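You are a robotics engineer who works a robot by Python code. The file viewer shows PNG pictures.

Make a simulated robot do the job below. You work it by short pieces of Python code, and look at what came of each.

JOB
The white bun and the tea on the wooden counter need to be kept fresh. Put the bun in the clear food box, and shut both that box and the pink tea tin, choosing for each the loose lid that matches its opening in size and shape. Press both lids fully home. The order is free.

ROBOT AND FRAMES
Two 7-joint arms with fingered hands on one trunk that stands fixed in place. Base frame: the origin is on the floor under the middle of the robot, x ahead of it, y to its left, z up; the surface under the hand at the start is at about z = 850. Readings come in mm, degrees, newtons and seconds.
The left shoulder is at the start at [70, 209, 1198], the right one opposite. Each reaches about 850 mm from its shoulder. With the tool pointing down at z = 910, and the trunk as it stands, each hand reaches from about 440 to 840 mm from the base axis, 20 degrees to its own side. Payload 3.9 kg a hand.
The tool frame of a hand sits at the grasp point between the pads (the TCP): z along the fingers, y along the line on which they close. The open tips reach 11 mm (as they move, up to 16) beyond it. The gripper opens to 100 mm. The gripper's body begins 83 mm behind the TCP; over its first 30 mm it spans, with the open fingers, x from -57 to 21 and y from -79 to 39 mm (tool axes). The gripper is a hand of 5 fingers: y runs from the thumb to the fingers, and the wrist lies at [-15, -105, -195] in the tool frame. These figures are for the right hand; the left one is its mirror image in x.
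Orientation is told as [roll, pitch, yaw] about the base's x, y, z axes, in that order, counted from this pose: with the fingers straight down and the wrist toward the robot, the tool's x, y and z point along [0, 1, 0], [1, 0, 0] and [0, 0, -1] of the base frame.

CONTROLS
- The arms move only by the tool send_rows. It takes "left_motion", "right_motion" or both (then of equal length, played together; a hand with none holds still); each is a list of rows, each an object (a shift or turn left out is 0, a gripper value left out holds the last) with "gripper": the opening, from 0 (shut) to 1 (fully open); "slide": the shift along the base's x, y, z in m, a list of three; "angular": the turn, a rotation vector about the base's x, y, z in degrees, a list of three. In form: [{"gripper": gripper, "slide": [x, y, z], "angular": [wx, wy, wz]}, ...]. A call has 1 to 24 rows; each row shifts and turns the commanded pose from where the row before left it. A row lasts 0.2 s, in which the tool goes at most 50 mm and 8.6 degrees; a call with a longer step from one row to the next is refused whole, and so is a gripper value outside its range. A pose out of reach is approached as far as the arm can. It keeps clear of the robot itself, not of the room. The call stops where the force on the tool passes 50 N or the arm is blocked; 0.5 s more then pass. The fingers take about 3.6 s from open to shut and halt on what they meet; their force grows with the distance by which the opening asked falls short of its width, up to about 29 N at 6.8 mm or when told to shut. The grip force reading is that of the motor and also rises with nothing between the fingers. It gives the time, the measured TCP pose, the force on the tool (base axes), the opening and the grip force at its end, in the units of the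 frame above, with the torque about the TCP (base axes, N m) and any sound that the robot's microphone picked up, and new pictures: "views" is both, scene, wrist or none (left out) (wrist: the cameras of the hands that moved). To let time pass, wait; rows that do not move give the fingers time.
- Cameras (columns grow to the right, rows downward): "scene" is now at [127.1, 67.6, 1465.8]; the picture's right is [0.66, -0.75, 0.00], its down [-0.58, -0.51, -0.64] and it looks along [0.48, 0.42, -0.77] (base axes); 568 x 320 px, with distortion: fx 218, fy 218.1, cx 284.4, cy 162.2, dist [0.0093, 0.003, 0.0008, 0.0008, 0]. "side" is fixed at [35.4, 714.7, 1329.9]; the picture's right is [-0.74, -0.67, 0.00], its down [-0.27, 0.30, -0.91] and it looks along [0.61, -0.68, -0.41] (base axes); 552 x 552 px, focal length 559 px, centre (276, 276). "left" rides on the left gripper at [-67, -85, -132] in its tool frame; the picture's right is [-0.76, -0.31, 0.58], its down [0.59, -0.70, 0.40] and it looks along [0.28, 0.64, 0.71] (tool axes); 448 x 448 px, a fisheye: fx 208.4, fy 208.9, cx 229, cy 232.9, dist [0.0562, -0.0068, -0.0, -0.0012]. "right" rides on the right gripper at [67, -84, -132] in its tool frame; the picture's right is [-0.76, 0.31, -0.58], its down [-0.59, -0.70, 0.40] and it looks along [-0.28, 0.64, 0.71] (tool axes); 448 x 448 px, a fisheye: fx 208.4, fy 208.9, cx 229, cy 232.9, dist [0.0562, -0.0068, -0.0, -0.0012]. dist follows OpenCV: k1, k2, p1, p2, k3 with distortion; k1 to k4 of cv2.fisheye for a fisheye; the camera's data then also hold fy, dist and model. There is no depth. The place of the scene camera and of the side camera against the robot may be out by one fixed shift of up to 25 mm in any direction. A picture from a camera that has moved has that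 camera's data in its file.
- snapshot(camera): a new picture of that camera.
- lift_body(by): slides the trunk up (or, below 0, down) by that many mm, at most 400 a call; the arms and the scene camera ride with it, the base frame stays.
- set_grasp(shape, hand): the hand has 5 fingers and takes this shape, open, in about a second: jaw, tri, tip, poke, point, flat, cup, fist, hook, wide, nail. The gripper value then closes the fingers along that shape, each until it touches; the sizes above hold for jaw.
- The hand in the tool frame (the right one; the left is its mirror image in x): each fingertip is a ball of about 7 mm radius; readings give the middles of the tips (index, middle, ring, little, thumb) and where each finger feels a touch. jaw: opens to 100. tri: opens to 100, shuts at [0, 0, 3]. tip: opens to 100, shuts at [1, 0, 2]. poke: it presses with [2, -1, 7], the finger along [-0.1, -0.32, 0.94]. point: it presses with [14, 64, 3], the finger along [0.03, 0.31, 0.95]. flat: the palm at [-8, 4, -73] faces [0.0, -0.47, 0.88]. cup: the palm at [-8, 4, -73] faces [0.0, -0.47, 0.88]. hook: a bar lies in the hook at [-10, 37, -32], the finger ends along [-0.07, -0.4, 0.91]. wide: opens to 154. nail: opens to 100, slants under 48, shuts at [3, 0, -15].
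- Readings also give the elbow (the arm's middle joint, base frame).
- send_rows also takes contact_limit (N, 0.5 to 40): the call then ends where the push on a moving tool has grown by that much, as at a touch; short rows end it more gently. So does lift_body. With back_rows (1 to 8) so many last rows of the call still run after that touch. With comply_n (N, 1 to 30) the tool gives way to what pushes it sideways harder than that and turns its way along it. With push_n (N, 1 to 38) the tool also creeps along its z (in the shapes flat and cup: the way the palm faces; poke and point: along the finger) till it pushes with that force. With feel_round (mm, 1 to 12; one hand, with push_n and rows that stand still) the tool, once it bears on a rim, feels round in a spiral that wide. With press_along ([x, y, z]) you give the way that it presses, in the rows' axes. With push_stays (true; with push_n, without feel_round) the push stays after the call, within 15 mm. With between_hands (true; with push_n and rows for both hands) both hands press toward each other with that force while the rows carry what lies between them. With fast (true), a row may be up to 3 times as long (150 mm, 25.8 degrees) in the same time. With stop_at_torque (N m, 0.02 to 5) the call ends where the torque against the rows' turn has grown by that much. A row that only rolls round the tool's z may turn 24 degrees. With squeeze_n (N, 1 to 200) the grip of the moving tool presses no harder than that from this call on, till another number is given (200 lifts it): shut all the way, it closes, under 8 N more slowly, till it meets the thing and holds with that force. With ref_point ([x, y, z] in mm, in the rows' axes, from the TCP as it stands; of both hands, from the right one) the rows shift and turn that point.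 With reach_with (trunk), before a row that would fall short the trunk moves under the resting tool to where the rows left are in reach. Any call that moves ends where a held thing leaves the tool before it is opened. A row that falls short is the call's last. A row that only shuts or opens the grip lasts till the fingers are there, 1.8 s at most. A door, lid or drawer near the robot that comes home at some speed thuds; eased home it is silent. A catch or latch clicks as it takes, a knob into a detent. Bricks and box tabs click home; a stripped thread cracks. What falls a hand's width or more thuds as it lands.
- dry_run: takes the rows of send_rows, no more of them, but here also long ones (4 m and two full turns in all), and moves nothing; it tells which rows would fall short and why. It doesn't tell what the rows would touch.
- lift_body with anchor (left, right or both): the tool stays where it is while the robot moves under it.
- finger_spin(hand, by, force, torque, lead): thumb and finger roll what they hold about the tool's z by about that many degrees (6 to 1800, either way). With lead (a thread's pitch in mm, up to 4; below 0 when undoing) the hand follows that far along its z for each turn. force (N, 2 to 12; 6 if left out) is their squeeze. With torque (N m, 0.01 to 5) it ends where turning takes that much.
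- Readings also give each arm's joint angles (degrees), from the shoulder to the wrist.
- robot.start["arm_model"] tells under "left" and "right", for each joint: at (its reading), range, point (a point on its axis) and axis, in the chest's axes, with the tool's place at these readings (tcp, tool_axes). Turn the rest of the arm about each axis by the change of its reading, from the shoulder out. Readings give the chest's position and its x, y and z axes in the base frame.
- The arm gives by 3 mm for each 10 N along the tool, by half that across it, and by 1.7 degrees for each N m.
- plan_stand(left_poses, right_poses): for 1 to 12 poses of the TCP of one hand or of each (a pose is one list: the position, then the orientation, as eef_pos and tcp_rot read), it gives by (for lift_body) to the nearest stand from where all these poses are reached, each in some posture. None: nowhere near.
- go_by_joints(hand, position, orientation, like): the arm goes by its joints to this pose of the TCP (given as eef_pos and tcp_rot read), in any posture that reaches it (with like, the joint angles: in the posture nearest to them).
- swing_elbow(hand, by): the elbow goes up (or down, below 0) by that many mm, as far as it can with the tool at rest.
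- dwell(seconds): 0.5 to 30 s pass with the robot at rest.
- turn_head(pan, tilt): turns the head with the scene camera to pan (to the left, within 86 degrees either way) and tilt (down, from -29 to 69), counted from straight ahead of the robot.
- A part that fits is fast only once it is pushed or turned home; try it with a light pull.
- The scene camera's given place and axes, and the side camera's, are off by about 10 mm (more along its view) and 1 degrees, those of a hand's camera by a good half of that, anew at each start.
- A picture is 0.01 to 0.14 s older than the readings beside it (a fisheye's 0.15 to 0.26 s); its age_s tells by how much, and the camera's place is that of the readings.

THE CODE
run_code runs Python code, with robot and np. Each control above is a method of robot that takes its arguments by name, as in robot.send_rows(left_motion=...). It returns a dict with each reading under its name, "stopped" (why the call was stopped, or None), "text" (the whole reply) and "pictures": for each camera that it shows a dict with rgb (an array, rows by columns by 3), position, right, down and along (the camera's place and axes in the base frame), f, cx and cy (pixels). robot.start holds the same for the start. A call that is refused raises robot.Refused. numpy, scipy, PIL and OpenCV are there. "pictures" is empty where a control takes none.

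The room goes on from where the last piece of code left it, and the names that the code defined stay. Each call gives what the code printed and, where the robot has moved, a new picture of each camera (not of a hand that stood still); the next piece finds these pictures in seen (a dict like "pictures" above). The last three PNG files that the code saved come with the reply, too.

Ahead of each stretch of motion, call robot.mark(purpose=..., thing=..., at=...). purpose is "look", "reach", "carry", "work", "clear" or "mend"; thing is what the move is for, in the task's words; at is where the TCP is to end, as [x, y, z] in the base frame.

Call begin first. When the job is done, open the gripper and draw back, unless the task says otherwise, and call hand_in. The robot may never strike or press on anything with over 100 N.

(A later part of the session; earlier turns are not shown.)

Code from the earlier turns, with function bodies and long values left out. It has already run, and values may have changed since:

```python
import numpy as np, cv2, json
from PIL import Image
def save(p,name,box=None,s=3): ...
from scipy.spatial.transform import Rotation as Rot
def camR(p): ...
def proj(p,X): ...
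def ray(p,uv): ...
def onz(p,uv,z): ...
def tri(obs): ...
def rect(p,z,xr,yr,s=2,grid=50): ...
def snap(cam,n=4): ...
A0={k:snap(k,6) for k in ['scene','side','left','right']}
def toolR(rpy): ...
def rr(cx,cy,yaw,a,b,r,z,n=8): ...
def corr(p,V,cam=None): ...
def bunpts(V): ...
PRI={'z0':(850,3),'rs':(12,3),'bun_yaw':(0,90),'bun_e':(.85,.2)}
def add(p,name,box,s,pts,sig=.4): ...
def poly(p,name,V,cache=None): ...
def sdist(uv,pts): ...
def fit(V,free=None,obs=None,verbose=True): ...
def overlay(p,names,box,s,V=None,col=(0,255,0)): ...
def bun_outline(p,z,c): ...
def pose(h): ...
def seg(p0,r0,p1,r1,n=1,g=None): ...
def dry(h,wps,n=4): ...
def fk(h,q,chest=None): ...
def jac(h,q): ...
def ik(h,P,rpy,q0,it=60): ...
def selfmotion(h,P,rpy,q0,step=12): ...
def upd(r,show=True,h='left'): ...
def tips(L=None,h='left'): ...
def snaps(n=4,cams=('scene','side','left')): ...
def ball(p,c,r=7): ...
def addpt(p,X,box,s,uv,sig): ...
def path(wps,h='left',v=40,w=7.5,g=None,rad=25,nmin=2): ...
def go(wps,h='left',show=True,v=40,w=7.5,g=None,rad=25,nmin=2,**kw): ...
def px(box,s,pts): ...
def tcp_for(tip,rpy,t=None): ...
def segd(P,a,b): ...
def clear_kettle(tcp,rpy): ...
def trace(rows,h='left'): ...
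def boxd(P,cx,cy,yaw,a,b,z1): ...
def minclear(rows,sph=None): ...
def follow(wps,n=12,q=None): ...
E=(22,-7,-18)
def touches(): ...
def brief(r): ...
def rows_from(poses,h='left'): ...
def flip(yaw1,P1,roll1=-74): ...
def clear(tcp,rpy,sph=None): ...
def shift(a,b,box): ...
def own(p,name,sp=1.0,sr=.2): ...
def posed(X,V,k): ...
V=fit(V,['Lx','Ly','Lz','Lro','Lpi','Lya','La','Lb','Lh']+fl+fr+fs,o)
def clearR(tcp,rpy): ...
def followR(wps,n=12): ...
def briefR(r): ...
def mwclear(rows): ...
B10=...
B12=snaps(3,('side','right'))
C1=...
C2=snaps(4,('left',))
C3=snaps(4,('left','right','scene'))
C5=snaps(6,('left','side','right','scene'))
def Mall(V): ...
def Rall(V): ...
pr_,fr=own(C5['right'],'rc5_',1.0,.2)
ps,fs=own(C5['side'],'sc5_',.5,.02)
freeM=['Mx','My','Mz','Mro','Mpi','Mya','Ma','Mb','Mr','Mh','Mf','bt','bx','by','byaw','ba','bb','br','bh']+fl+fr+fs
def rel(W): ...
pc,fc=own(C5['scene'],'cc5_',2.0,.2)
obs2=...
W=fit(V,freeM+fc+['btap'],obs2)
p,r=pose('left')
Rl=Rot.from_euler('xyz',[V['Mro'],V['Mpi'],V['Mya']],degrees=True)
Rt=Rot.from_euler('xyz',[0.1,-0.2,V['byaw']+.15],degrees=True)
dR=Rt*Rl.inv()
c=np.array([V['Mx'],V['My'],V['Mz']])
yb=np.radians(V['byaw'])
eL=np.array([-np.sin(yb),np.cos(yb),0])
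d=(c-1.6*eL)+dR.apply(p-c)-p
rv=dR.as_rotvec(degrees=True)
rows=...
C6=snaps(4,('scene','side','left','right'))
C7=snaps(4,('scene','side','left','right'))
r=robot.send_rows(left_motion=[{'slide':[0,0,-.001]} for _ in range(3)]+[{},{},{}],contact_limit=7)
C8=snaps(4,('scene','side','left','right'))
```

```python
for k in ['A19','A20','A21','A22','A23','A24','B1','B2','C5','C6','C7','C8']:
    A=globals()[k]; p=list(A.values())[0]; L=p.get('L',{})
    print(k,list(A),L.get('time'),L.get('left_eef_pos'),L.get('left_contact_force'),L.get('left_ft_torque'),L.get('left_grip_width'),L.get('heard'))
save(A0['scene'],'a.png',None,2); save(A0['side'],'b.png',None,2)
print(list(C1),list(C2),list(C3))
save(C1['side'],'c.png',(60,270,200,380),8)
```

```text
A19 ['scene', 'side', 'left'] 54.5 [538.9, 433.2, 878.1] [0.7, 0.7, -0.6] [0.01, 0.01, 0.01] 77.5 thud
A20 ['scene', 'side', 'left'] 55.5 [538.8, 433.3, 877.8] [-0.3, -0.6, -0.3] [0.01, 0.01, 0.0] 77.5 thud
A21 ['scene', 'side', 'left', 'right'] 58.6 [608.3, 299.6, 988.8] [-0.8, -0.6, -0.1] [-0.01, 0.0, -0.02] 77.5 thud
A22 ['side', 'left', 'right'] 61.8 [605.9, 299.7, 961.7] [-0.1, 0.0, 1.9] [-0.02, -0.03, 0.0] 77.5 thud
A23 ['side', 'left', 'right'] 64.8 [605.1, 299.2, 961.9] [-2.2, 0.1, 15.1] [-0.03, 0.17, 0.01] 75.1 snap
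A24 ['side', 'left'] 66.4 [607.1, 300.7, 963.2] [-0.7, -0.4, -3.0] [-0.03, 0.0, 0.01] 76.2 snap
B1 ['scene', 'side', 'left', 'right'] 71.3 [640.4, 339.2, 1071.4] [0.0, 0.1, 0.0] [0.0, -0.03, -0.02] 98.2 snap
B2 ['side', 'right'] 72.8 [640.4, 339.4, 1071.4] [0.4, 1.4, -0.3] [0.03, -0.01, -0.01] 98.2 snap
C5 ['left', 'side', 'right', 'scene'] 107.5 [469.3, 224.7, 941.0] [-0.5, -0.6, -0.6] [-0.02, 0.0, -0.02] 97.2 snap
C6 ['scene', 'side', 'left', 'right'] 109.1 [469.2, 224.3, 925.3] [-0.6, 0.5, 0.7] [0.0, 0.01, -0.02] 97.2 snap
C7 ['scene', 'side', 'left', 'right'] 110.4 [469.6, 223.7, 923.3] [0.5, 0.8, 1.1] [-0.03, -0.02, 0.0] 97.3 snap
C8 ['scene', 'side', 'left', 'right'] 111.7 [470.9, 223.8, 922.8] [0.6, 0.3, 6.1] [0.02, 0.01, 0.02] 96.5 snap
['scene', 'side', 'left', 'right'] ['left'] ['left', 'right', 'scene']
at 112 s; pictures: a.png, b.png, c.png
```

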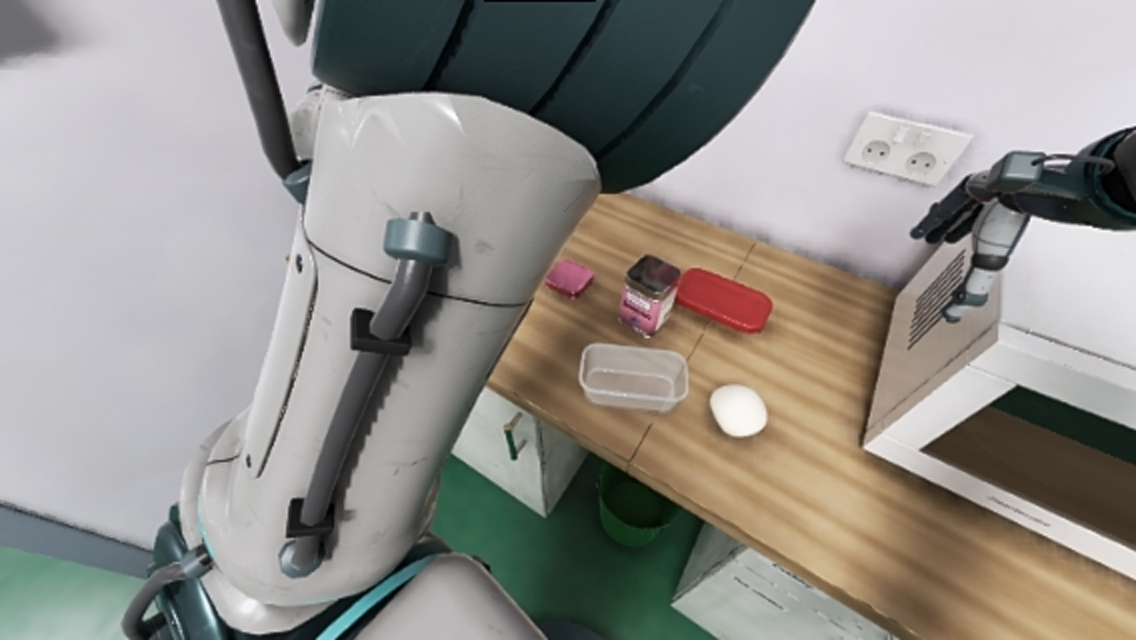

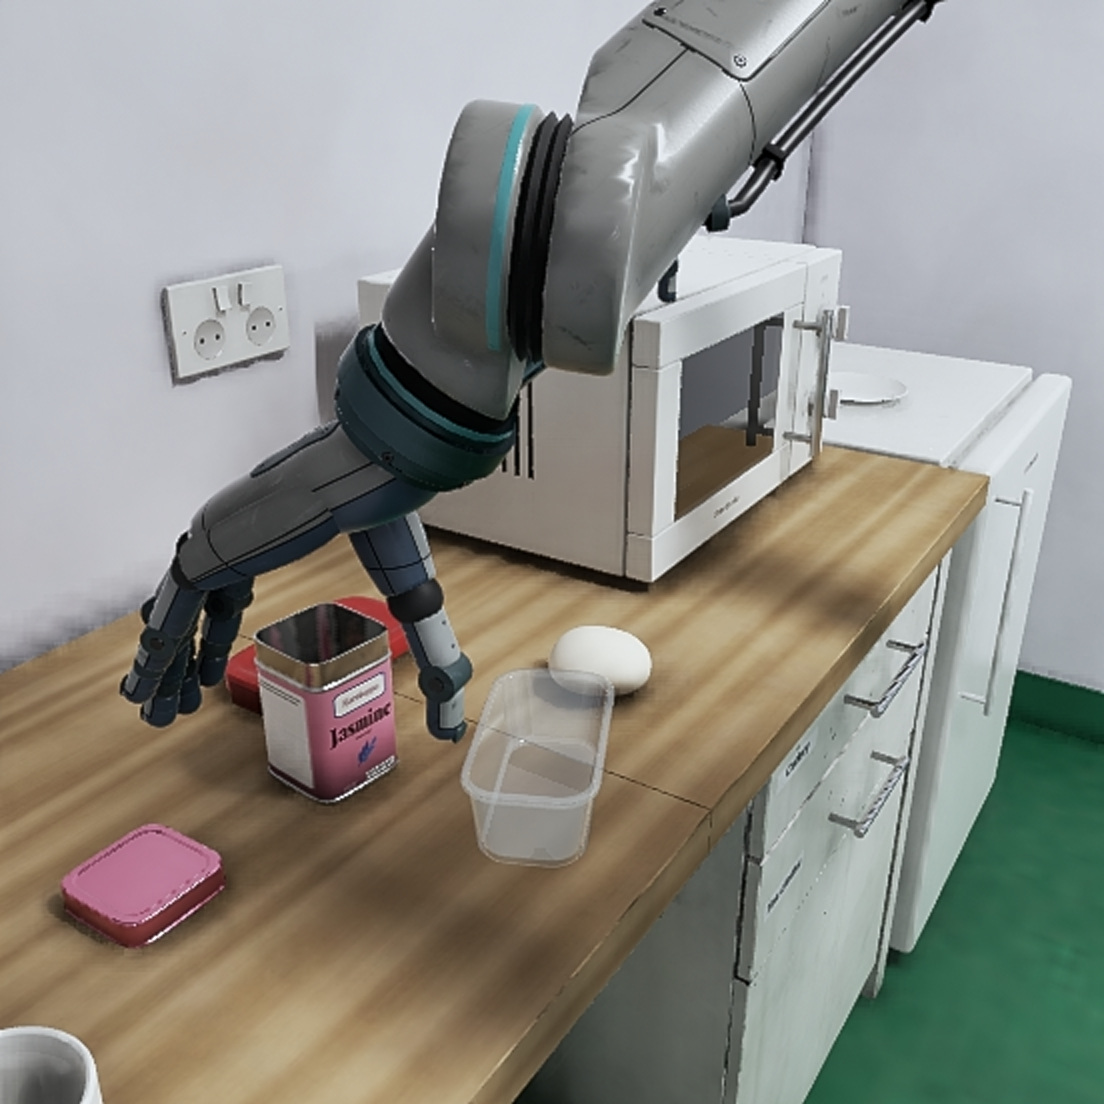

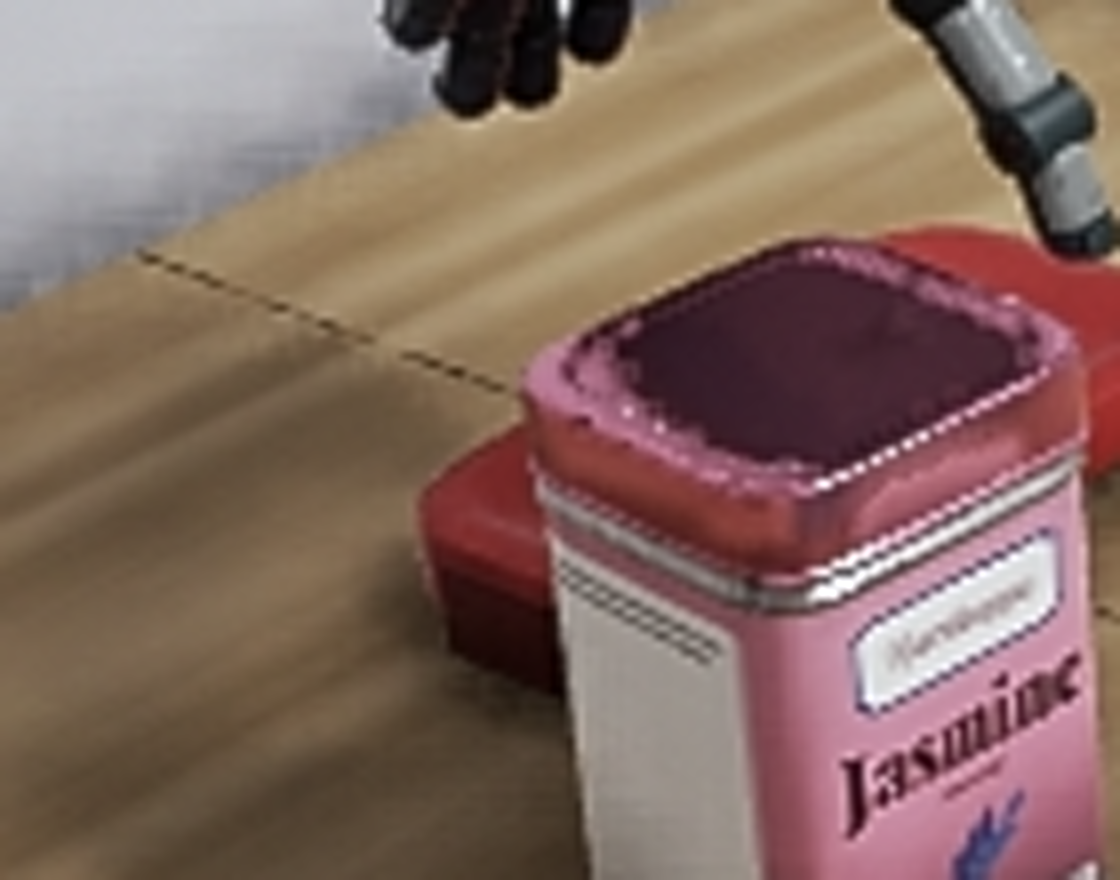

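```python
cen=np.array([V['bx'],V['by'],908.])
out=[]
for k in [f'A{i}' for i in range(25)]+[f'B{i}' for i in range(1,13)]+[f'C{i}' for i in range(1,9)]:
    A=globals()[k]
    for c in ('left','right'):
        if c in A:
            p=A[c]; d=np.linalg.norm(np.array(p['position'])-cen); uv=proj(corr(p,V),cen)[0]
            if d<420: print(k,c,round(d),uv.round(),np.round(p['position']))
print([(k,list(globals()[k])) for k in ['B10','B11','B12','C1','C2','C3','C4']])
```

```text
A0 left 366 [446. 212.] [ 327.  372. 1215.]
A1 left 258 [530. 280.] [ 504.  386. 1107.]
A2 left 189 [594. 239.] [512. 386. 998.]
A3 left 188 [594. 239.] [512. 385. 999.]
A4 left 243 [444. 354.] [ 521.  287. 1136.]
A5 left 243 [443. 354.] [ 521.  286. 1137.]
A6 left 242 [443. 354.] [ 520.  286. 1136.]
A7 left 242 [443. 354.] [ 520.  286. 1136.]
A8 left 328 [  30. -101.] [664. 483. 954.]
A9 left 151 [453.  -6.] [457. 374. 941.]
A10 left 172 [289. -93.] [411. 378. 971.]
A11 left 179 [138. -96.] [411. 398. 901.]
A12 left 179 [134. -93.] [409. 397. 899.]
A13 left 178 [161. -97.] [410. 397. 913.]
A14 left 248 [364. 454.] [ 421.  448. 1012.]
A15 left 244 [374. 453.] [ 422.  448. 1003.]
A16 left 253 [379. 468.] [ 383.  446. 1006.]
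A17 left 184 [480. 447.] [ 521.  330. 1050.]
A18 left 145 [500. 479.] [522. 328. 996.]
A19 left 154 [496. 473.] [ 523.  327. 1010.]
A20 left 154 [496. 473.] [ 523.  327. 1010.]
A21 left 221 [393. 397.] [ 526.  230. 1120.]
A22 left 196 [396. 405.] [ 524.  230. 1094.]
A23 left 194 [393. 407.] [ 524.  228. 1093.]
A24 left 198 [396. 404.] [ 525.  231. 1096.]
B1 left 314 [426. 384.] [ 561.  268. 1204.]
B1 right 245 [152. 132.] [ 421.   44. 1065.]
B2 right 205 [186.  87.] [422.  47. 996.]
B3 right 205 [186.  87.] [422.  47. 996.]
B4 right 205 [186.  87.] [422.  47. 996.]
B5 right 215 [171. 106.] [ 422.   49. 1021.]
B6 right 215 [171. 106.] [ 422.   49. 1021.]
B7 right 307 [305. 234.] [ 561.  -31. 1044.]
B8 right 291 [331. 224.] [565. -32. 993.]
B9 right 298 [311. 230.] [ 565.  -29. 1023.]
B10 left 314 [426. 384.] [ 561.  268. 1204.]
B10 right 182 [210. 271.] [ 436.  107. 1042.]
B11 right 148 [261. 264.] [426. 101. 977.]
B12 right 147 [262. 264.] [427. 102. 975.]
C1 left 263 [277. 551.] [ 652.  130. 1065.]
C2 left 236 [230. 585.] [ 656.  127. 1003.]
C3 left 236 [231. 584.] [ 654.  127. 1005.]
C4 left 245 [241. 575.] [ 656.  124. 1022.]
C5 left 196 [240. 289.] [ 437.  123. 1072.]
C6 left 186 [227. 286.] [ 435.  124. 1060.]
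C7 left 182 [226. 285.] [ 434.  125. 1056.]
C8 left 183 [226. 287.] [ 435.  125. 1057.]
[('B10', ['side', 'right', 'scene', 'left']), ('B11', ['side', 'right']), ('B12', ['side', 'right']), ('C1', ['scene', 'side', 'left', 'right']), ('C2', ['left']), ('C3', ['left', 'right', 'scene']), ('C4', ['left', 'side'])]
at 112 s; pictures: none, as the robot has not moved
```

```python
def autobox(p,name,m=12):
    uv=poly(p,name,V); lo=np.maximum(uv.min(0)-m,0).astype(int); hi=np.minimum(uv.max(0)+m,p['rgb'].shape[1::-1]).astype(int); return (lo[0],lo[1],hi[0],hi[1])
for nm,p in (('a',B10['right']),('b',B12['right']),('c',C1['side'])):
    b=autobox(p,'H_rim'); s=int(1000/max(b[2]-b[0],b[3]-b[1])); print(b,s)
    Image.fromarray(overlay(p,['b_rim'] if nm!='c' else [],b,s)).save(nm+'.png')
```

```text
(np.int64(117), np.int64(179), np.int64(268), np.int64(382)) 4
(np.int64(165), np.int64(155), np.int64(307), np.int64(400)) 4
(np.int64(217), np.int64(321), np.int64(320), np.int64(416)) 9
at 112 s; pictures: a.png, b.png, c.png
```

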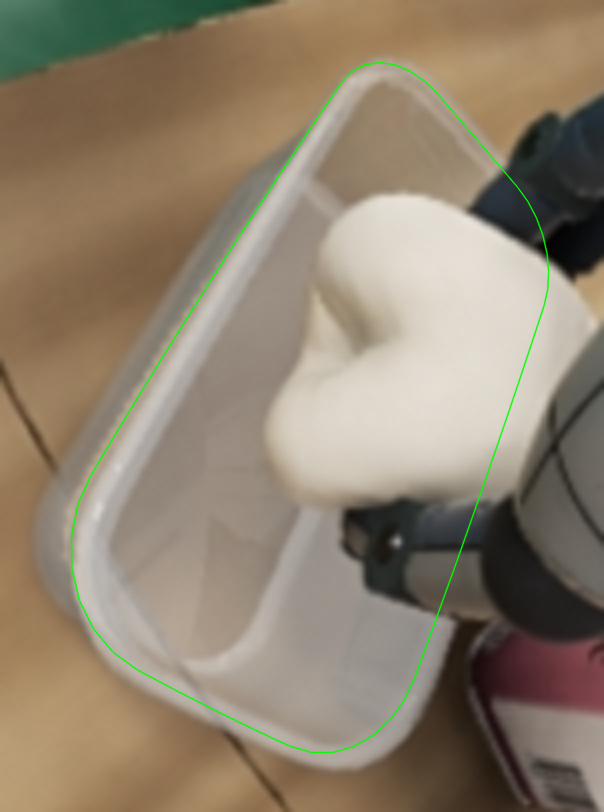

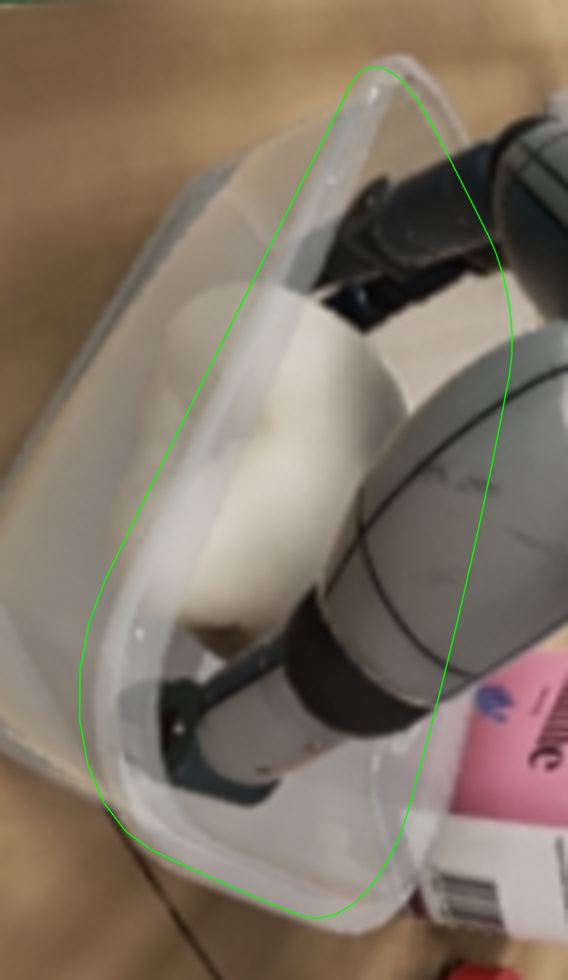

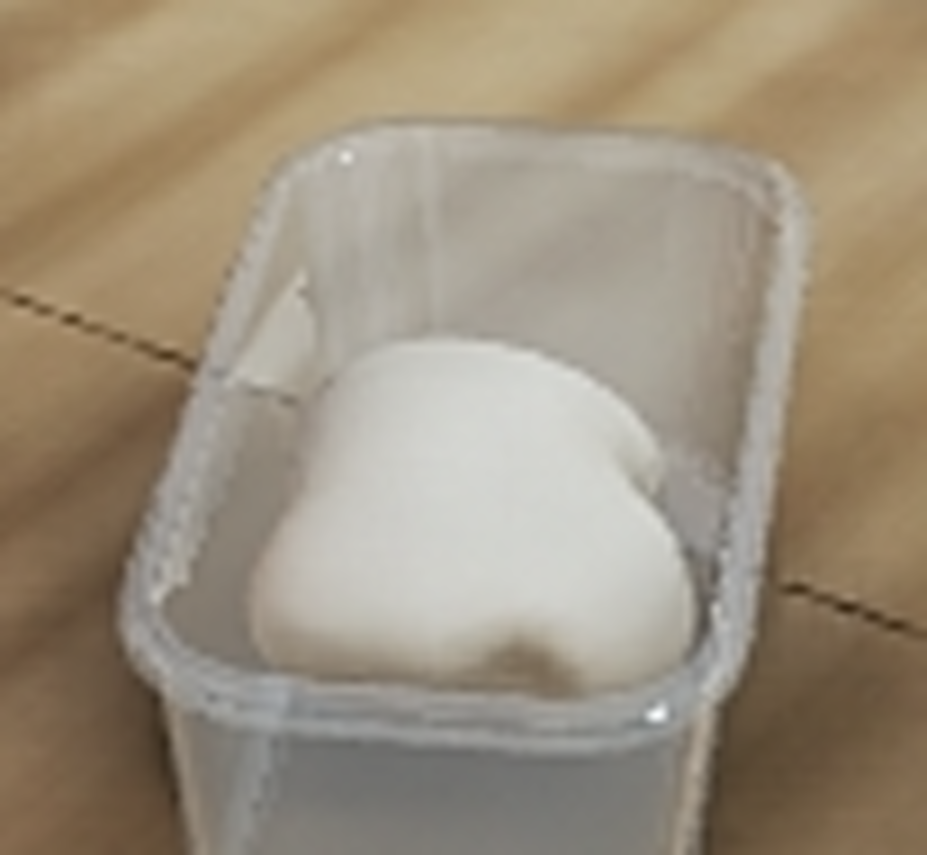

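```python
from scipy.ndimage import map_coordinates
def ycc(p):
    a=p['rgb'].astype(float); Y=a@[.299,.587,.114]; return np.dstack([Y,(a[...,2]-Y)*.564,(a[...,0]-Y)*.713])
def resamp(uv,step):
    s=np.r_[0,np.cumsum(np.linalg.norm(np.diff(uv,axis=0),axis=1))]; t=np.arange(0,s[-1],step)
    f=lambda t:np.c_[np.interp(t%s[-1],s,uv[:,0]),np.interp(t%s[-1],s,uv[:,1])]
    P=f(t); T=f(t+1.5)-f(t-1.5); T/=np.linalg.norm(T,axis=1)[:,None]; N=np.c_[T[:,1],-T[:,0]]
    if ((P-P.mean(0))*N).sum()<0: N=-N
    return P,N
def edges(p,name,ok,ch,step=2.,L=3.,W=None):
    I=ycc(p); P,N=resamp(poly(p,name,W or V),step); out=[]
    for a,n in zip(P,N):
        for it in range(2):
            t=np.linspace(-L,L,61); q=a+t[:,None]*n
            pr=np.array([map_coordinates(I[...,c],[q[:,1],q[:,0]],order=1) for c in range(3)]).T
            i,o=pr[:8].mean(0),pr[-8:].mean(0)
            if not ok(i,o): a=None; break
            w=(i-o)*ch; g=((pr-o)@w)/((i-o)@w)
            k=np.where((g[:-1]>=.5)&(g[1:]<.5))[0]
            if len(k)!=1: a=None; break
            k=k[0]; a=a+n*(t[k]+(t[1]-t[0])*(g[k]-.5)/(g[k]-g[k+1]))
        if a is not None: out.append(a)
    return np.array(out)
def dots(p,pts,b,s,names=[],W=None):
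    im=overlay(p,names,b,s,W)
    for q in pts: cv2.circle(im,tuple(np.round((q-np.array(b[:2])+.5)*s-.5).astype(int)),2,(0,0,255),-1)
    return im
wood=lambda o:o[1]<-8 and 3<o[2]<26
pS1=dict(C1['side'],cam='sc5_'); pR1=dict(C1['right'],cam='rc5_'); pS8=dict(C8['side'],cam='sc5_'); pR8=dict(C8['right'],cam='rc5_')
print([np.round(A['right']['position'],1) for A in (C1,C3,C5,C6,C8)],[np.round(A['scene']['position'],1) for A in (C1,C3,C5,C6,C8)])
eS1=edges(pS1,'H_rim',lambda i,o:wood(o) and i[1]-o[1]>6,np.array([0,1,1]))
Image.fromarray(dots(pS1,eS1,(217,321,320,416),9,['H_rim'])).save('a.png')
b=autobox(pR1,'H_rim',20); print(b); Image.fromarray(dots(pR1,[],b,9,['H_rim'])).save('b.png')
b=autobox(C3['right'],'H_rim',20); print(b); Image.fromarray(dots(C3['right'],[],b,9,[])).save('c.png')
for z in (895,900,905,910,915): print(z,proj(corr(pS1,V),[V['bx'],V['by'],z]))
```

```text
[array([ 338.4, -130.3, 1128.8]), array([ 338.2, -130.2, 1129. ]), array([ 338.9, -130.3, 1128.7]), array([ 338.6, -130.2, 1128.9]), array([ 338.1, -130.5, 1128.9])] [array([ 127. ,   67.9, 1465.3]), array([ 126.6,   67.5, 1465.4]), array([ 127.5,   67.5, 1465.2]), array([ 127.2,   67.5, 1465.3]), array([ 126.5,   67.1, 1465.4])]
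(np.int64(143), np.int64(74), np.int64(247), np.int64(173))
(np.int64(143), np.int64(75), np.int64(246), np.int64(174))
895 [[271.6 373.1]]
900 [[271.6 370. ]]
905 [[271.5 367. ]]
910 [[271.5 363.9]]
915 [[271.5 360.8]]
at 112 s; pictures: a.png, b.png, c.png
```

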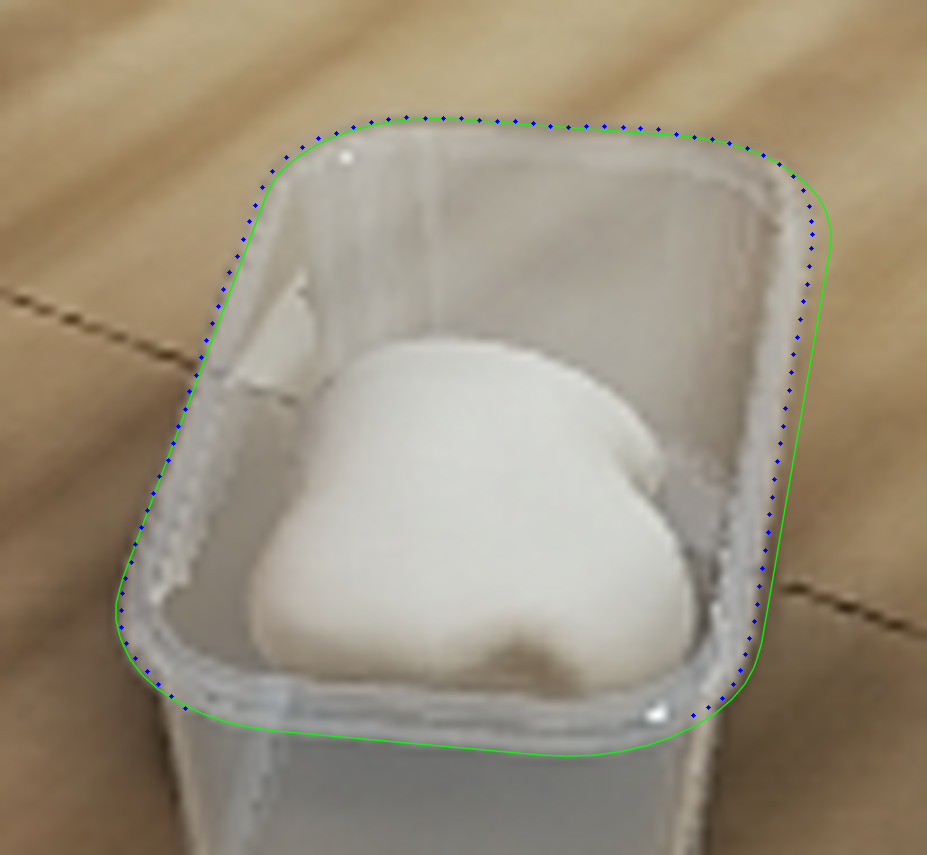

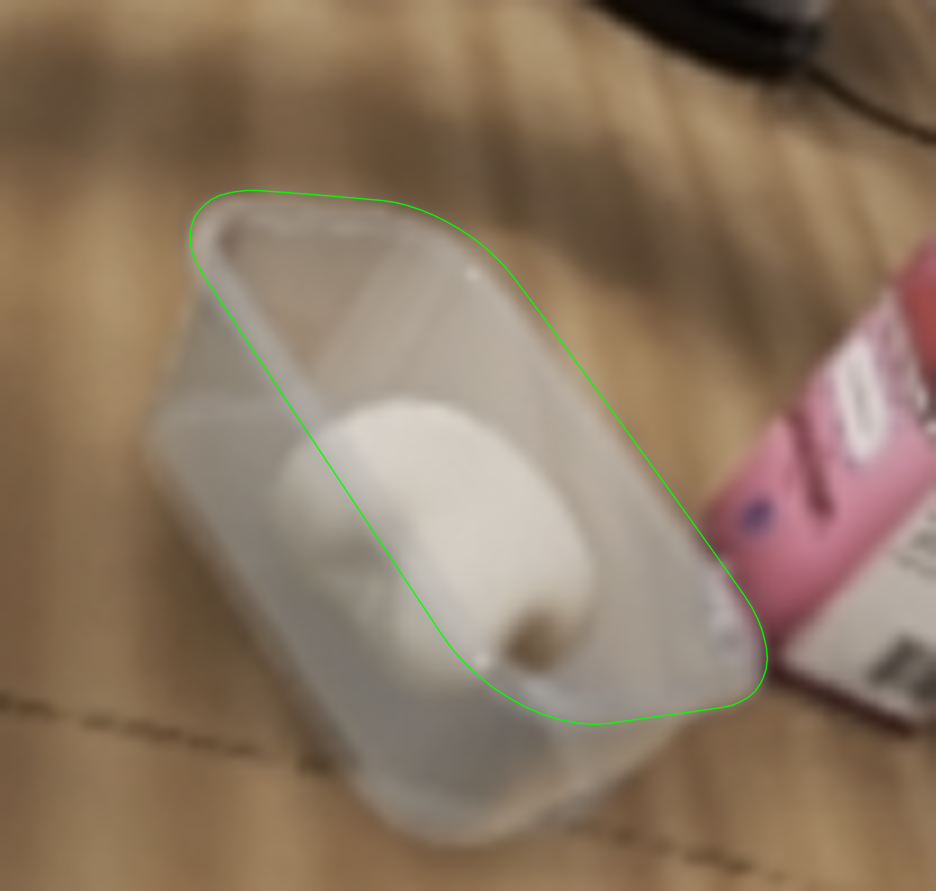

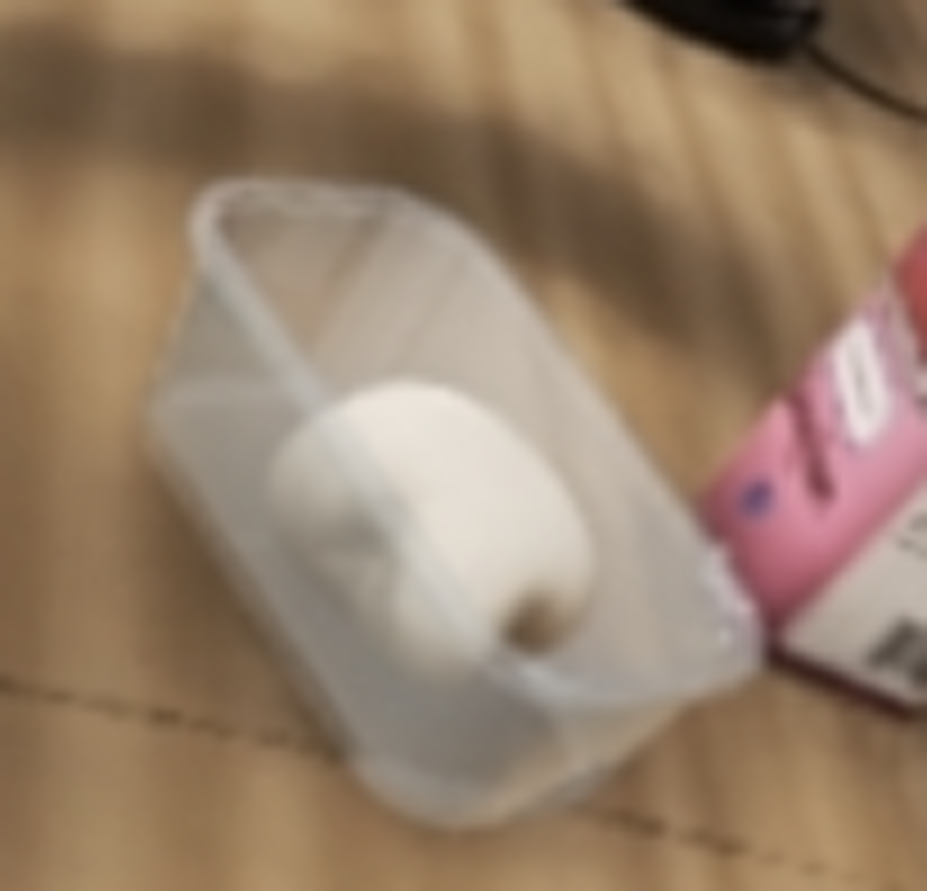

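```python
for nm,A in (('C1',C1),('C3',C3),('C5',C5)):
    print(nm,'right',shift(A['right'],C8['right'],(60,120,150,220)),shift(A['right'],C8['right'],(235,125,270,160)),'scene',shift(A['scene'],C8['scene'],(400,40,500,200)),'side',shift(A['side'],C8['side'],(340,380,480,480)))
def same(base,A,c): return dict(base,rgb=A[c]['rgb'])
sS1,sS8=same(ps,C1,'side'),same(ps,C8,'side'); sR3,sR8=same(pr_,C3,'right'),same(pr_,C8,'right'); sC3,sC8=same(pc,C3,'scene'),same(pc,C8,'scene')
pl8,fl8=own(C8['left'],'lc8_',1.5,.25)
V.update(byaw=34.4,ba=84.8,bx=465.,by=227.5,bt=2.6)
M5={k:V[k] for k in ['Mx','My','Mz','Mro','Mpi','Mya']}
V.update(Mx=M5['Mx']+.9,My=M5['My']-1.3,Mz=M5['Mz']-18,Mro=0.,Mpi=0.,Mya=33.8)
red=lambda i,o:i[2]>28 and i[2]-o[2]>18 and o[0]>60
rimok=lambda i,o:wood(o) and i[1]-o[1]>5
for it in range(2):
    E={'S1':edges(sS1,'H_rim',rimok,np.array([0,1,1])),'R3':edges(sR3,'H_rim',rimok,np.array([0,1,1])),'C3':edges(sC3,'H_rim',rimok,np.array([0,1,1]),step=1.5),
       'S8':edges(sS8,'H_M',red,np.array([0,0,1])),'R8':edges(sR8,'H_M',red,np.array([0,0,1])),'C8':edges(sC8,'H_M',red,np.array([0,0,1]),step=1.5),'L8':edges(pl8,'H_M',red,np.array([0,0,1]),step=5,L=4)}
    print({k:len(v) for k,v in E.items()})
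    obs3=[(sS1,'H_rim',E['S1'],.4),(sR3,'H_rim',E['R3'],.4),(sC3,'H_rim',E['C3'],.4),(sS8,'H_M',E['S8'],.4),(sR8,'H_M',E['R8'],.4),(sC8,'H_M',E['C8'],.4),(pl8,'H_M',E['L8'],.5),
      (sS1,'H_rim',px((217,321),9,[(240,723),(300,731),(400,740),(500,749),(570,752),(630,747)]),.4)]+[o for o in obs2 if o[1]=='b_rim' and o[0] is not pc]
    for k,s in dict(bx=3,by=3,byaw=2,ba=3,bb=3,br=3,bh=1).items(): PRI[k]=(V[k],s)
    W=fit(V,[k for k in freeM if not k.startswith('lc5')]+fc+fl8,obs3); rel(W); V.update(W)
Image.fromarray(np.hstack([dots(sS1,E['S1'],(217,315,320,416),7,['H_rim']),dots(sS8,E['S8'],(217,315,320,416),7,['H_M'])])).save('a.png')
Image.fromarray(np.hstack([dots(sR3,E['R3'],(150,75,246,174),7,['H_rim']),dots(sR8,E['R8'],(150,75,246,174),7,['H_M'])])).save('b.png')
Image.fromarray(np.hstack([dots(sC3,E['C3'],(280,155,360,220),9,['H_rim']),dots(sC8,E['C8'],(280,155,360,220),9,['H_M'])])).save('c.png')
```

```text
C1 right [-0.15000000596046448, -1.190000057220459] [-0.05000000074505806, -0.9900000095367432] scene [-0.2800000011920929, -0.10000000149011612] side [0.0, -0.0]
Traceback (most recent call last):
  File "code86", line 2, in <module>
    print(nm,'right',shift(A['right'],C8['right'],(60,120,150,220)),shift(A['right'],C8['right'],(235,125,270,160)),'scene',shift(A['scene'],C8['scene'],(400,40,500,200)),'side',shift(A['side'],C8['side'],(340,380,480,480)))
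                                                                                                                                                                                        ~^^^^^^^^
KeyError: 'side'
at 112 s; pictures: none, as the robot has not moved
```

```python
for nm,A in (('C1',C1),('C3',C3),('C5',C5),('C6',C6),('C7',C7)):
    print(nm,'right',[np.round(shift(A['right'],C8['right'],b),2).tolist() for b in [(60,120,150,220),(238,135,270,160),(150,175,260,230),(40,60,140,130)]],'scene',[np.round(shift(A['scene'],C8['scene'],b),2).tolist() for b in [(400,40,500,200),(290,215,400,290)]],np.round(A['right']['along'],4),np.round(A['right']['right'],4))
```

```text
C1 right [[-0.15, -1.19], [-0.58, -1.21], [0.06, -0.07], [0.24, -1.05]] scene [[-0.28, -0.1], [-0.04, -0.16]] [ 0.6  0.4 -0.7] [ 0.8 -0.1  0.6]
C3 right [[0.1, -0.0], [-0.42, -0.4], [0.06, -0.03], [0.06, 0.01]] scene [[-0.13, -0.1], [0.01, -0.05]] [ 0.6  0.4 -0.7] [ 0.8 -0.1  0.6]
C5 right [[0.07, -0.13], [0.11, -0.14], [0.04, -0.06], [0.12, -0.15]] scene [[-0.24, 0.01], [0.05, -0.17]] [ 0.6  0.4 -0.7] [ 0.8 -0.1  0.6]
C6 right [[0.09, 0.05], [0.05, 0.08], [0.04, -0.05], [0.09, 0.04]] scene [[-0.21, -0.02], [0.03, -0.12]] [ 0.6  0.4 -0.7] [ 0.8 -0.1  0.6]
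C7 right [[0.05, 0.08], [-0.04, 0.13], [0.04, -0.02], [0.07, 0.04]] scene [[-0.16, -0.03], [-0.01, -0.09]] [ 0.6  0.4 -0.7] [ 0.8 -0.1  0.6]
at 112 s; pictures: none, as the robot has not moved
```

```python
def same(base,A,c): return dict(base,rgb=A[c]['rgb'])
sS1,sS8=same(ps,C1,'side'),same(ps,C8,'side'); sR3,sR8=same(pr_,C3,'right'),same(pr_,C8,'right'); sC3,sC8=same(pc,C3,'scene'),same(pc,C8,'scene')
pl8,fl8=own(C8['left'],'lc8_',1.5,.25)
V.update(byaw=34.4,ba=84.8,bx=465.,by=227.5,bt=2.6)
M5={k:V[k] for k in ['Mx','My','Mz','Mro','Mpi','Mya']}
V.update(Mx=M5['Mx']+.9,My=M5['My']-1.3,Mz=M5['Mz']-18,Mro=0.,Mpi=0.,Mya=33.8)
red=lambda i,o:i[2]>28 and i[2]-o[2]>18 and o[0]>60
rimok=lambda i,o:wood(o) and i[1]-o[1]>5
for it in range(2):
    E={'S1':edges(sS1,'H_rim',rimok,np.array([0,1,1])),'R3':edges(sR3,'H_rim',rimok,np.array([0,1,1])),'C3':edges(sC3,'H_rim',rimok,np.array([0,1,1]),step=1.5),
       'S8':edges(sS8,'H_M',red,np.array([0,0,1])),'R8':edges(sR8,'H_M',red,np.array([0,0,1])),'C8':edges(sC8,'H_M',red,np.array([0,0,1]),step=1.5),'L8':edges(pl8,'H_M',red,np.array([0,0,1]),step=5,L=4)}
    print({k:len(v) for k,v in E.items()})
    obs3=[(sS1,'H_rim',E['S1'],.4),(sR3,'H_rim',E['R3'],.4),(sC3,'H_rim',E['C3'],.4),(sS8,'H_M',E['S8'],.4),(sR8,'H_M',E['R8'],.4),(sC8,'H_M',E['C8'],.4),(pl8,'H_M',E['L8'],.5),
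      (sS1,'H_rim',px((217,321),9,[(240,723),(300,731),(400,740),(500,749),(570,752),(630,747)]),.4)]+[o for o in obs2 if o[1]=='b_rim' and o[0] is not pc]
    for k,s in dict(bx=3,by=3,byaw=2,ba=3,bb=3,br=3,bh=1).items(): PRI[k]=(V[k],s)
    W=fit(V,[k for k in freeM if not k.startswith('lc5')]+fc+fl8,obs3); rel(W); V.update(W)
Image.fromarray(np.hstack([dots(sS1,E['S1'],(217,315,320,416),7,['H_rim']),dots(sS8,E['S8'],(217,315,320,416),7,['H_M'])])).save('a.png')
Image.fromarray(np.hstack([dots(sR3,E['R3'],(150,75,246,174),7,['H_rim']),dots(sR8,E['R8'],(150,75,246,174),7,['H_M'])])).save('b.png')
Image.fromarray(np.hstack([dots(sC3,E['C3'],(280,155,360,220),9,['H_rim']),dots(sC8,E['C8'],(280,155,360,220),9,['H_M'])])).save('c.png')
```

```text
{'S1': 96, 'R3': 47, 'C3': 72, 'S8': 29, 'R8': 58, 'C8': 60, 'L8': 72}
Mx 464.55±0.74; My 226.34±0.70; Mz 911.07±0.75; Mro -0.13±0.15; Mpi -0.66±0.54; Mya 33.89±0.19; Ma 96.41±0.58; Mb 168.61±0.49; Mr 29.07±0.34; Mh 15.87±0.77; Mf 2.97±1.07; bt 2.79±0.22; bx 465.14±0.72; by 227.57±0.66; byaw 34.50±0.11; ba 85.43±0.47; bb 159.09±0.72; br 24.24±0.56; bh 57.00±0.63; rc5_0 2.84±0.84; rc5_1 0.36±0.90; rc5_2 -4.72±0.87; rc5_3 0.71±0.14; rc5_4 -0.25±0.12; rc5_5 0.67±0.14; sc5_0 12.35±0.46; sc5_1 -3.24±0.44; sc5_2 -2.25±0.50; sc5_3 0.20±0.02; sc5_4 -0.06±0.02; sc5_5 0.05±0.02; cc5_0 7.47±1.54; cc5_1 8.05±1.50; cc5_2 -0.83±1.29; cc5_3 0.46±0.13; cc5_4 0.22±0.14; cc5_5 0.61±0.15; lc8_0 8.51±0.98; lc8_1 -2.48±0.82; lc8_2 6.71±0.59; lc8_3 0.69±0.22; lc8_4 0.26±0.22; lc8_5 0.64±0.19
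[('sc5_', 'H_rim', 0.2), ('rc5_', 'H_rim', 0.29), ('cc5_', 'H_rim', 0.33), ('sc5_', 'H_M', 0.2), ('rc5_', 'H_M', 0.2), ('cc5_', 'H_M', 0.22), ('lc8_', 'H_M', 0.28), ('sc5_', 'H_rim', 0.18), ('sc5_', 'b_rim', 0.36), ('rc5_', 'b_rim', 0.45)]
lid-box xy [-0.6 -1.2] short -1.18 long -0.68 dz 3.58 dyaw -0.61 ro,pi -0.13 -0.66
{'S1': 97, 'R3': 54, 'C3': 72, 'S8': 32, 'R8': 59, 'C8': 59, 'L8': 71}
Mx 464.64±0.73; My 226.25±0.69; Mz 911.05±0.66; Mro -0.17±0.15; Mpi -0.59±0.32; Mya 33.85±0.20; Ma 96.50±0.49; Mb 168.47±0.49; Mr 29.08±0.33; Mh 15.83±0.65; Mf 2.77±1.06; bt 2.85±0.22; bx 465.26±0.72; by 227.40±0.65; byaw 34.50±0.11; ba 85.33±0.46; bb 158.95±0.71; br 24.10±0.54; bh 56.96±0.62; rc5_0 2.98±0.86; rc5_1 0.18±0.93; rc5_2 -4.76±0.87; rc5_3 0.74±0.14; rc5_4 -0.25±0.12; rc5_5 0.68±0.14; sc5_0 12.37±0.47; sc5_1 -3.30±0.44; sc5_2 -2.26±0.50; sc5_3 0.20±0.02; sc5_4 -0.06±0.02; sc5_5 0.05±0.02; cc5_0 7.51±1.54; cc5_1 8.14±1.51; cc5_2 -0.77±1.28; cc5_3 0.46±0.13; cc5_4 0.21±0.14; cc5_5 0.61±0.15; lc8_0 8.31±0.98; lc8_1 -2.41±0.81; lc8_2 6.63±0.59; lc8_3 0.66±0.22; lc8_4 0.17±0.22; lc8_5 0.67±0.20
[('sc5_', 'H_rim', 0.21), ('rc5_', 'H_rim', 0.39), ('cc5_', 'H_rim', 0.29), ('sc5_', 'H_M', 0.2), ('rc5_', 'H_M', 0.23), ('cc5_', 'H_M', 0.2), ('lc8_', 'H_M', 0.23), ('sc5_', 'H_rim', 0.17), ('sc5_', 'b_rim', 0.36), ('rc5_', 'b_rim', 0.42)]
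lid-box xy [-0.6 -1.1] short -1.16 long -0.6 dz 3.59 dyaw -0.65 ro,pi -0.17 -0.59
at 112 s; pictures: a.png, b.png, c.png
```

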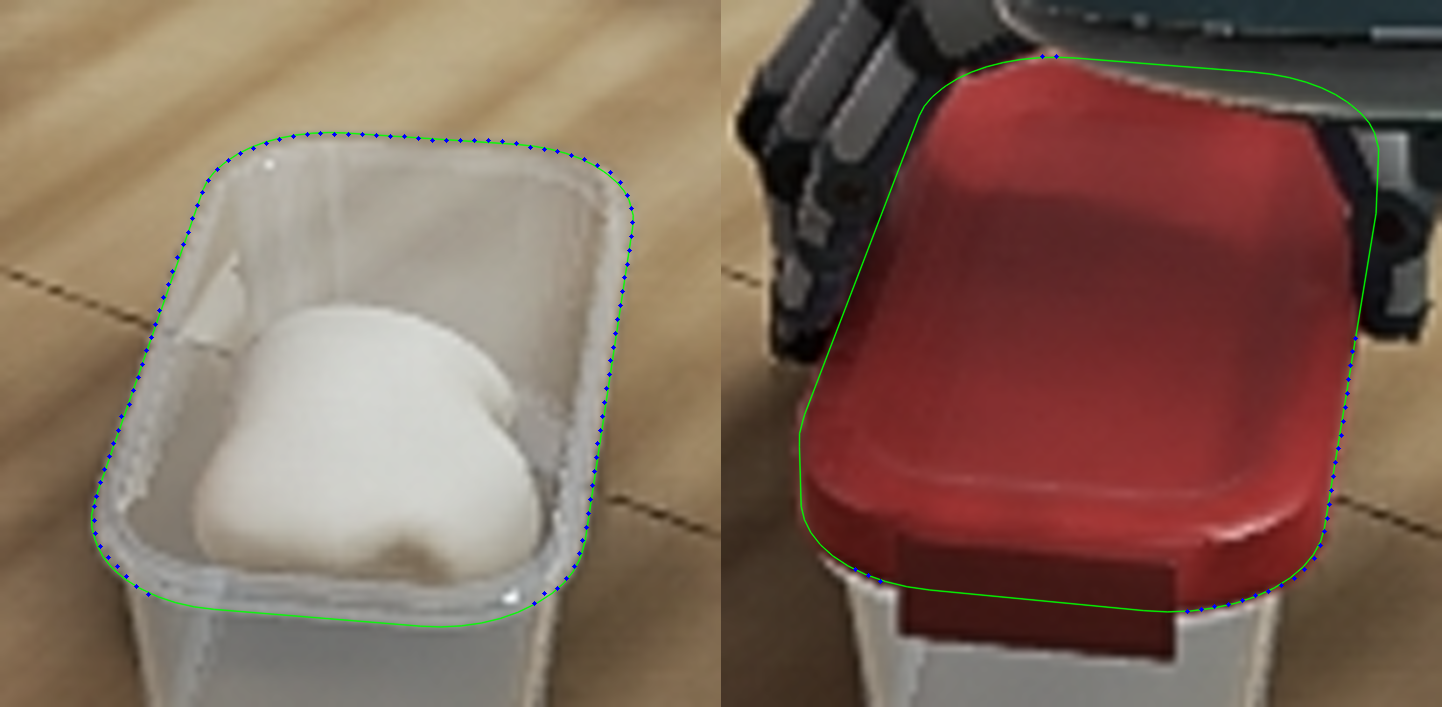

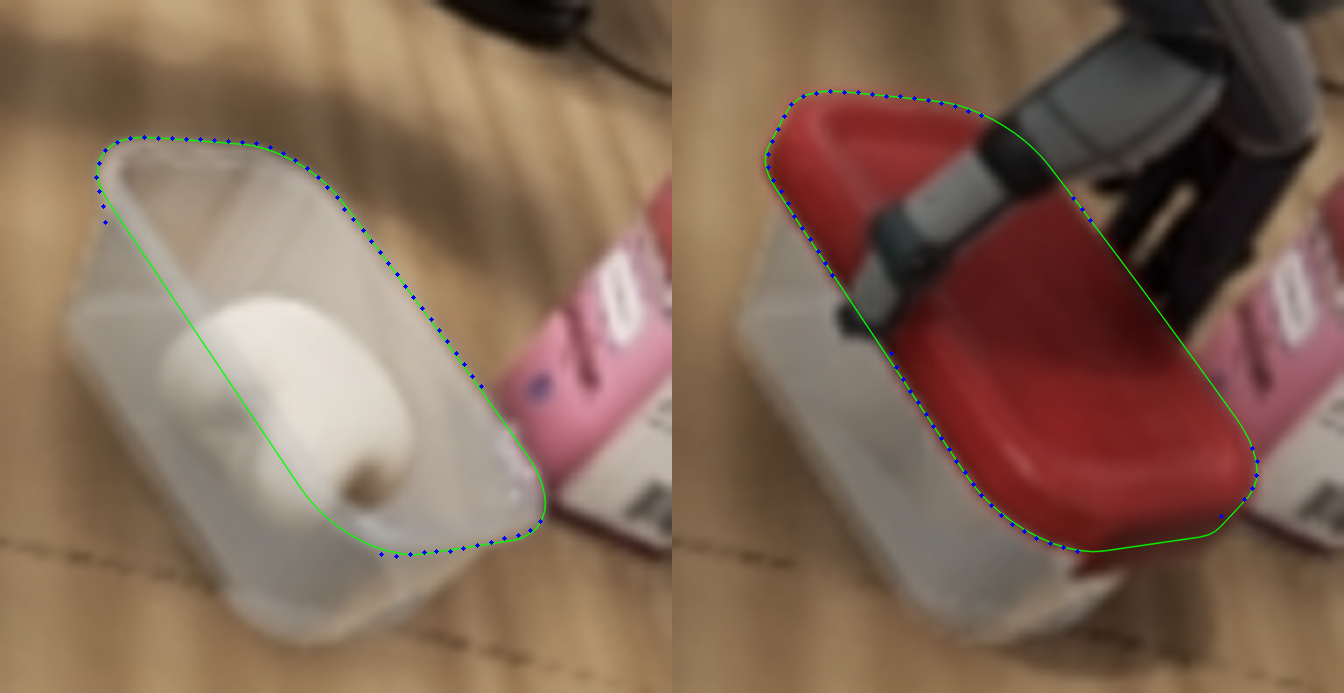

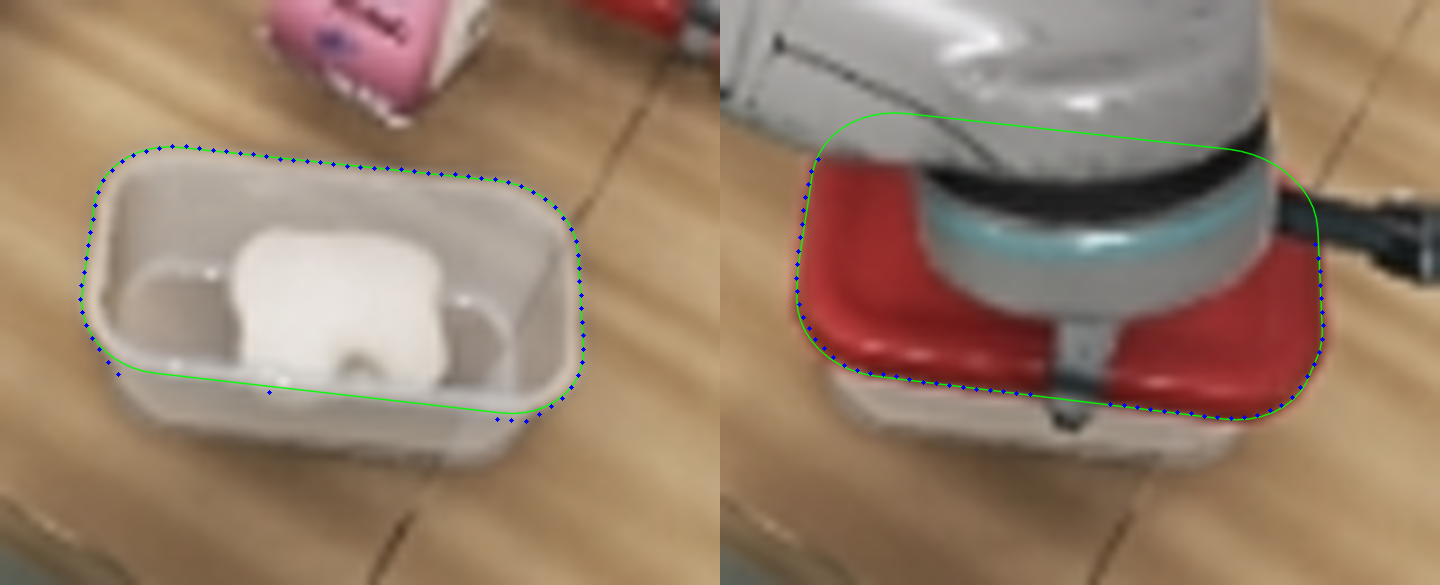

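```python
p,r=pose('left'); c=np.array([V['Mx'],V['My'],V['Mz']]); yb=np.radians(V['byaw']); eL=np.array([-np.sin(yb),np.cos(yb),0]); eS=np.array([np.cos(yb),np.sin(yb),0])
dR=Rot.from_euler('z',.65,degrees=True); d=(c+1.0*eS+.6*eL)+dR.apply(p-c)-p; print(d)
rows=[{'slide':[0,0,.0035]},{'slide':[d[0]/1000,d[1]/1000,.001],'angular':[0,0,.65]},{}]+[{'slide':[0,0,-.0015]} for _ in range(14)]
robot.mark(purpose='work',thing='centre the red lid and seat it on the clear food box',at=[470.,225.,910.])
r=robot.send_rows(left_motion=rows[:2]); brief(r)
r=robot.send_rows(left_motion=rows[3:],contact_limit=4); brief(r); print(r.get('heard')); print([l for l in r['text'].split('\n') if 'left' in l and ('force' in l or 'torque' in l)])
C9=snaps(4,('scene','side','left','right'))
print('lid in hand R',shift(C6['left'],C9['left'],(250,200,325,310)),'L',shift(C6['left'],C9['left'],(148,335,200,372)),'box',shift(C6['side'],C9['side'],(232,420,300,438)))
save(C9['left'],'a.png',(140,170,360,390),5);save(C9['side'],'b.png',(210,305,330,435),8);save(C9['right'],'c.png',(150,70,260,180),9)
```

```text
[0.5 1.1 0. ]
112.4 [470.9, 224.3, 923.8] [-1.3, 0.4, 33.7] F [0.1, -0.2, -0.9] None w 95.7 g 8.2 
   tips [[-7.1, 50.8, 1.8], [10.6, 49.8, 4.4], [27.1, 49.5, 1.3], [43.5, 45.5, -17.7], [0.0, -58.5, 1.8]] 
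   touch [[-7.6, 43.6, -3.9], [10.1, 44.4, 3.5], [27.7, 43.6, -1.4], None, [-0.3, -54.4, 0.1]] None None
114.9 [469.8, 225.6, 913.5] [-1.4, 0.1, 33.7] F [0.4, 0.5, 1.4] None w 97.0 g 8.3 
   tips [[-5.8, 51.3, 1.1], [10.6, 49.8, 4.4], [27.5, 49.3, 0.5], [43.5, 45.5, -17.7], [-0.6, -59.5, 2.3]] 
   touch [[-6.2, 44.2, -3.6], [10.5, 43.7, 4.1], [26.5, 44.6, -1.7], None, [0.5, -53.9, 1.1]] stopped in row 10 (left hand): the force on the tool changed by as much as was asked; the commanded pose now lies on the row's line, as far along as the tool got None
None
['left_contact_force: [0.4, 0.5, 1.4]', 'left_ft_torque: [0.03, -0.04, -0.02]', 'left_grip_force: 8.3', "stopped in row 10 (left hand): the force on the tool changed by as much as was asked; the commanded pose now lies on the row's line, as far along as the tool got"]
lid in hand R [0.33000001311302185, 0.05999999865889549] L [-0.33000001311302185, 0.2199999988079071] box [0.10999999940395355, 0.3100000023841858]
at 115 s; pictures: scene, left, side, a.png, b.png, c.png
```

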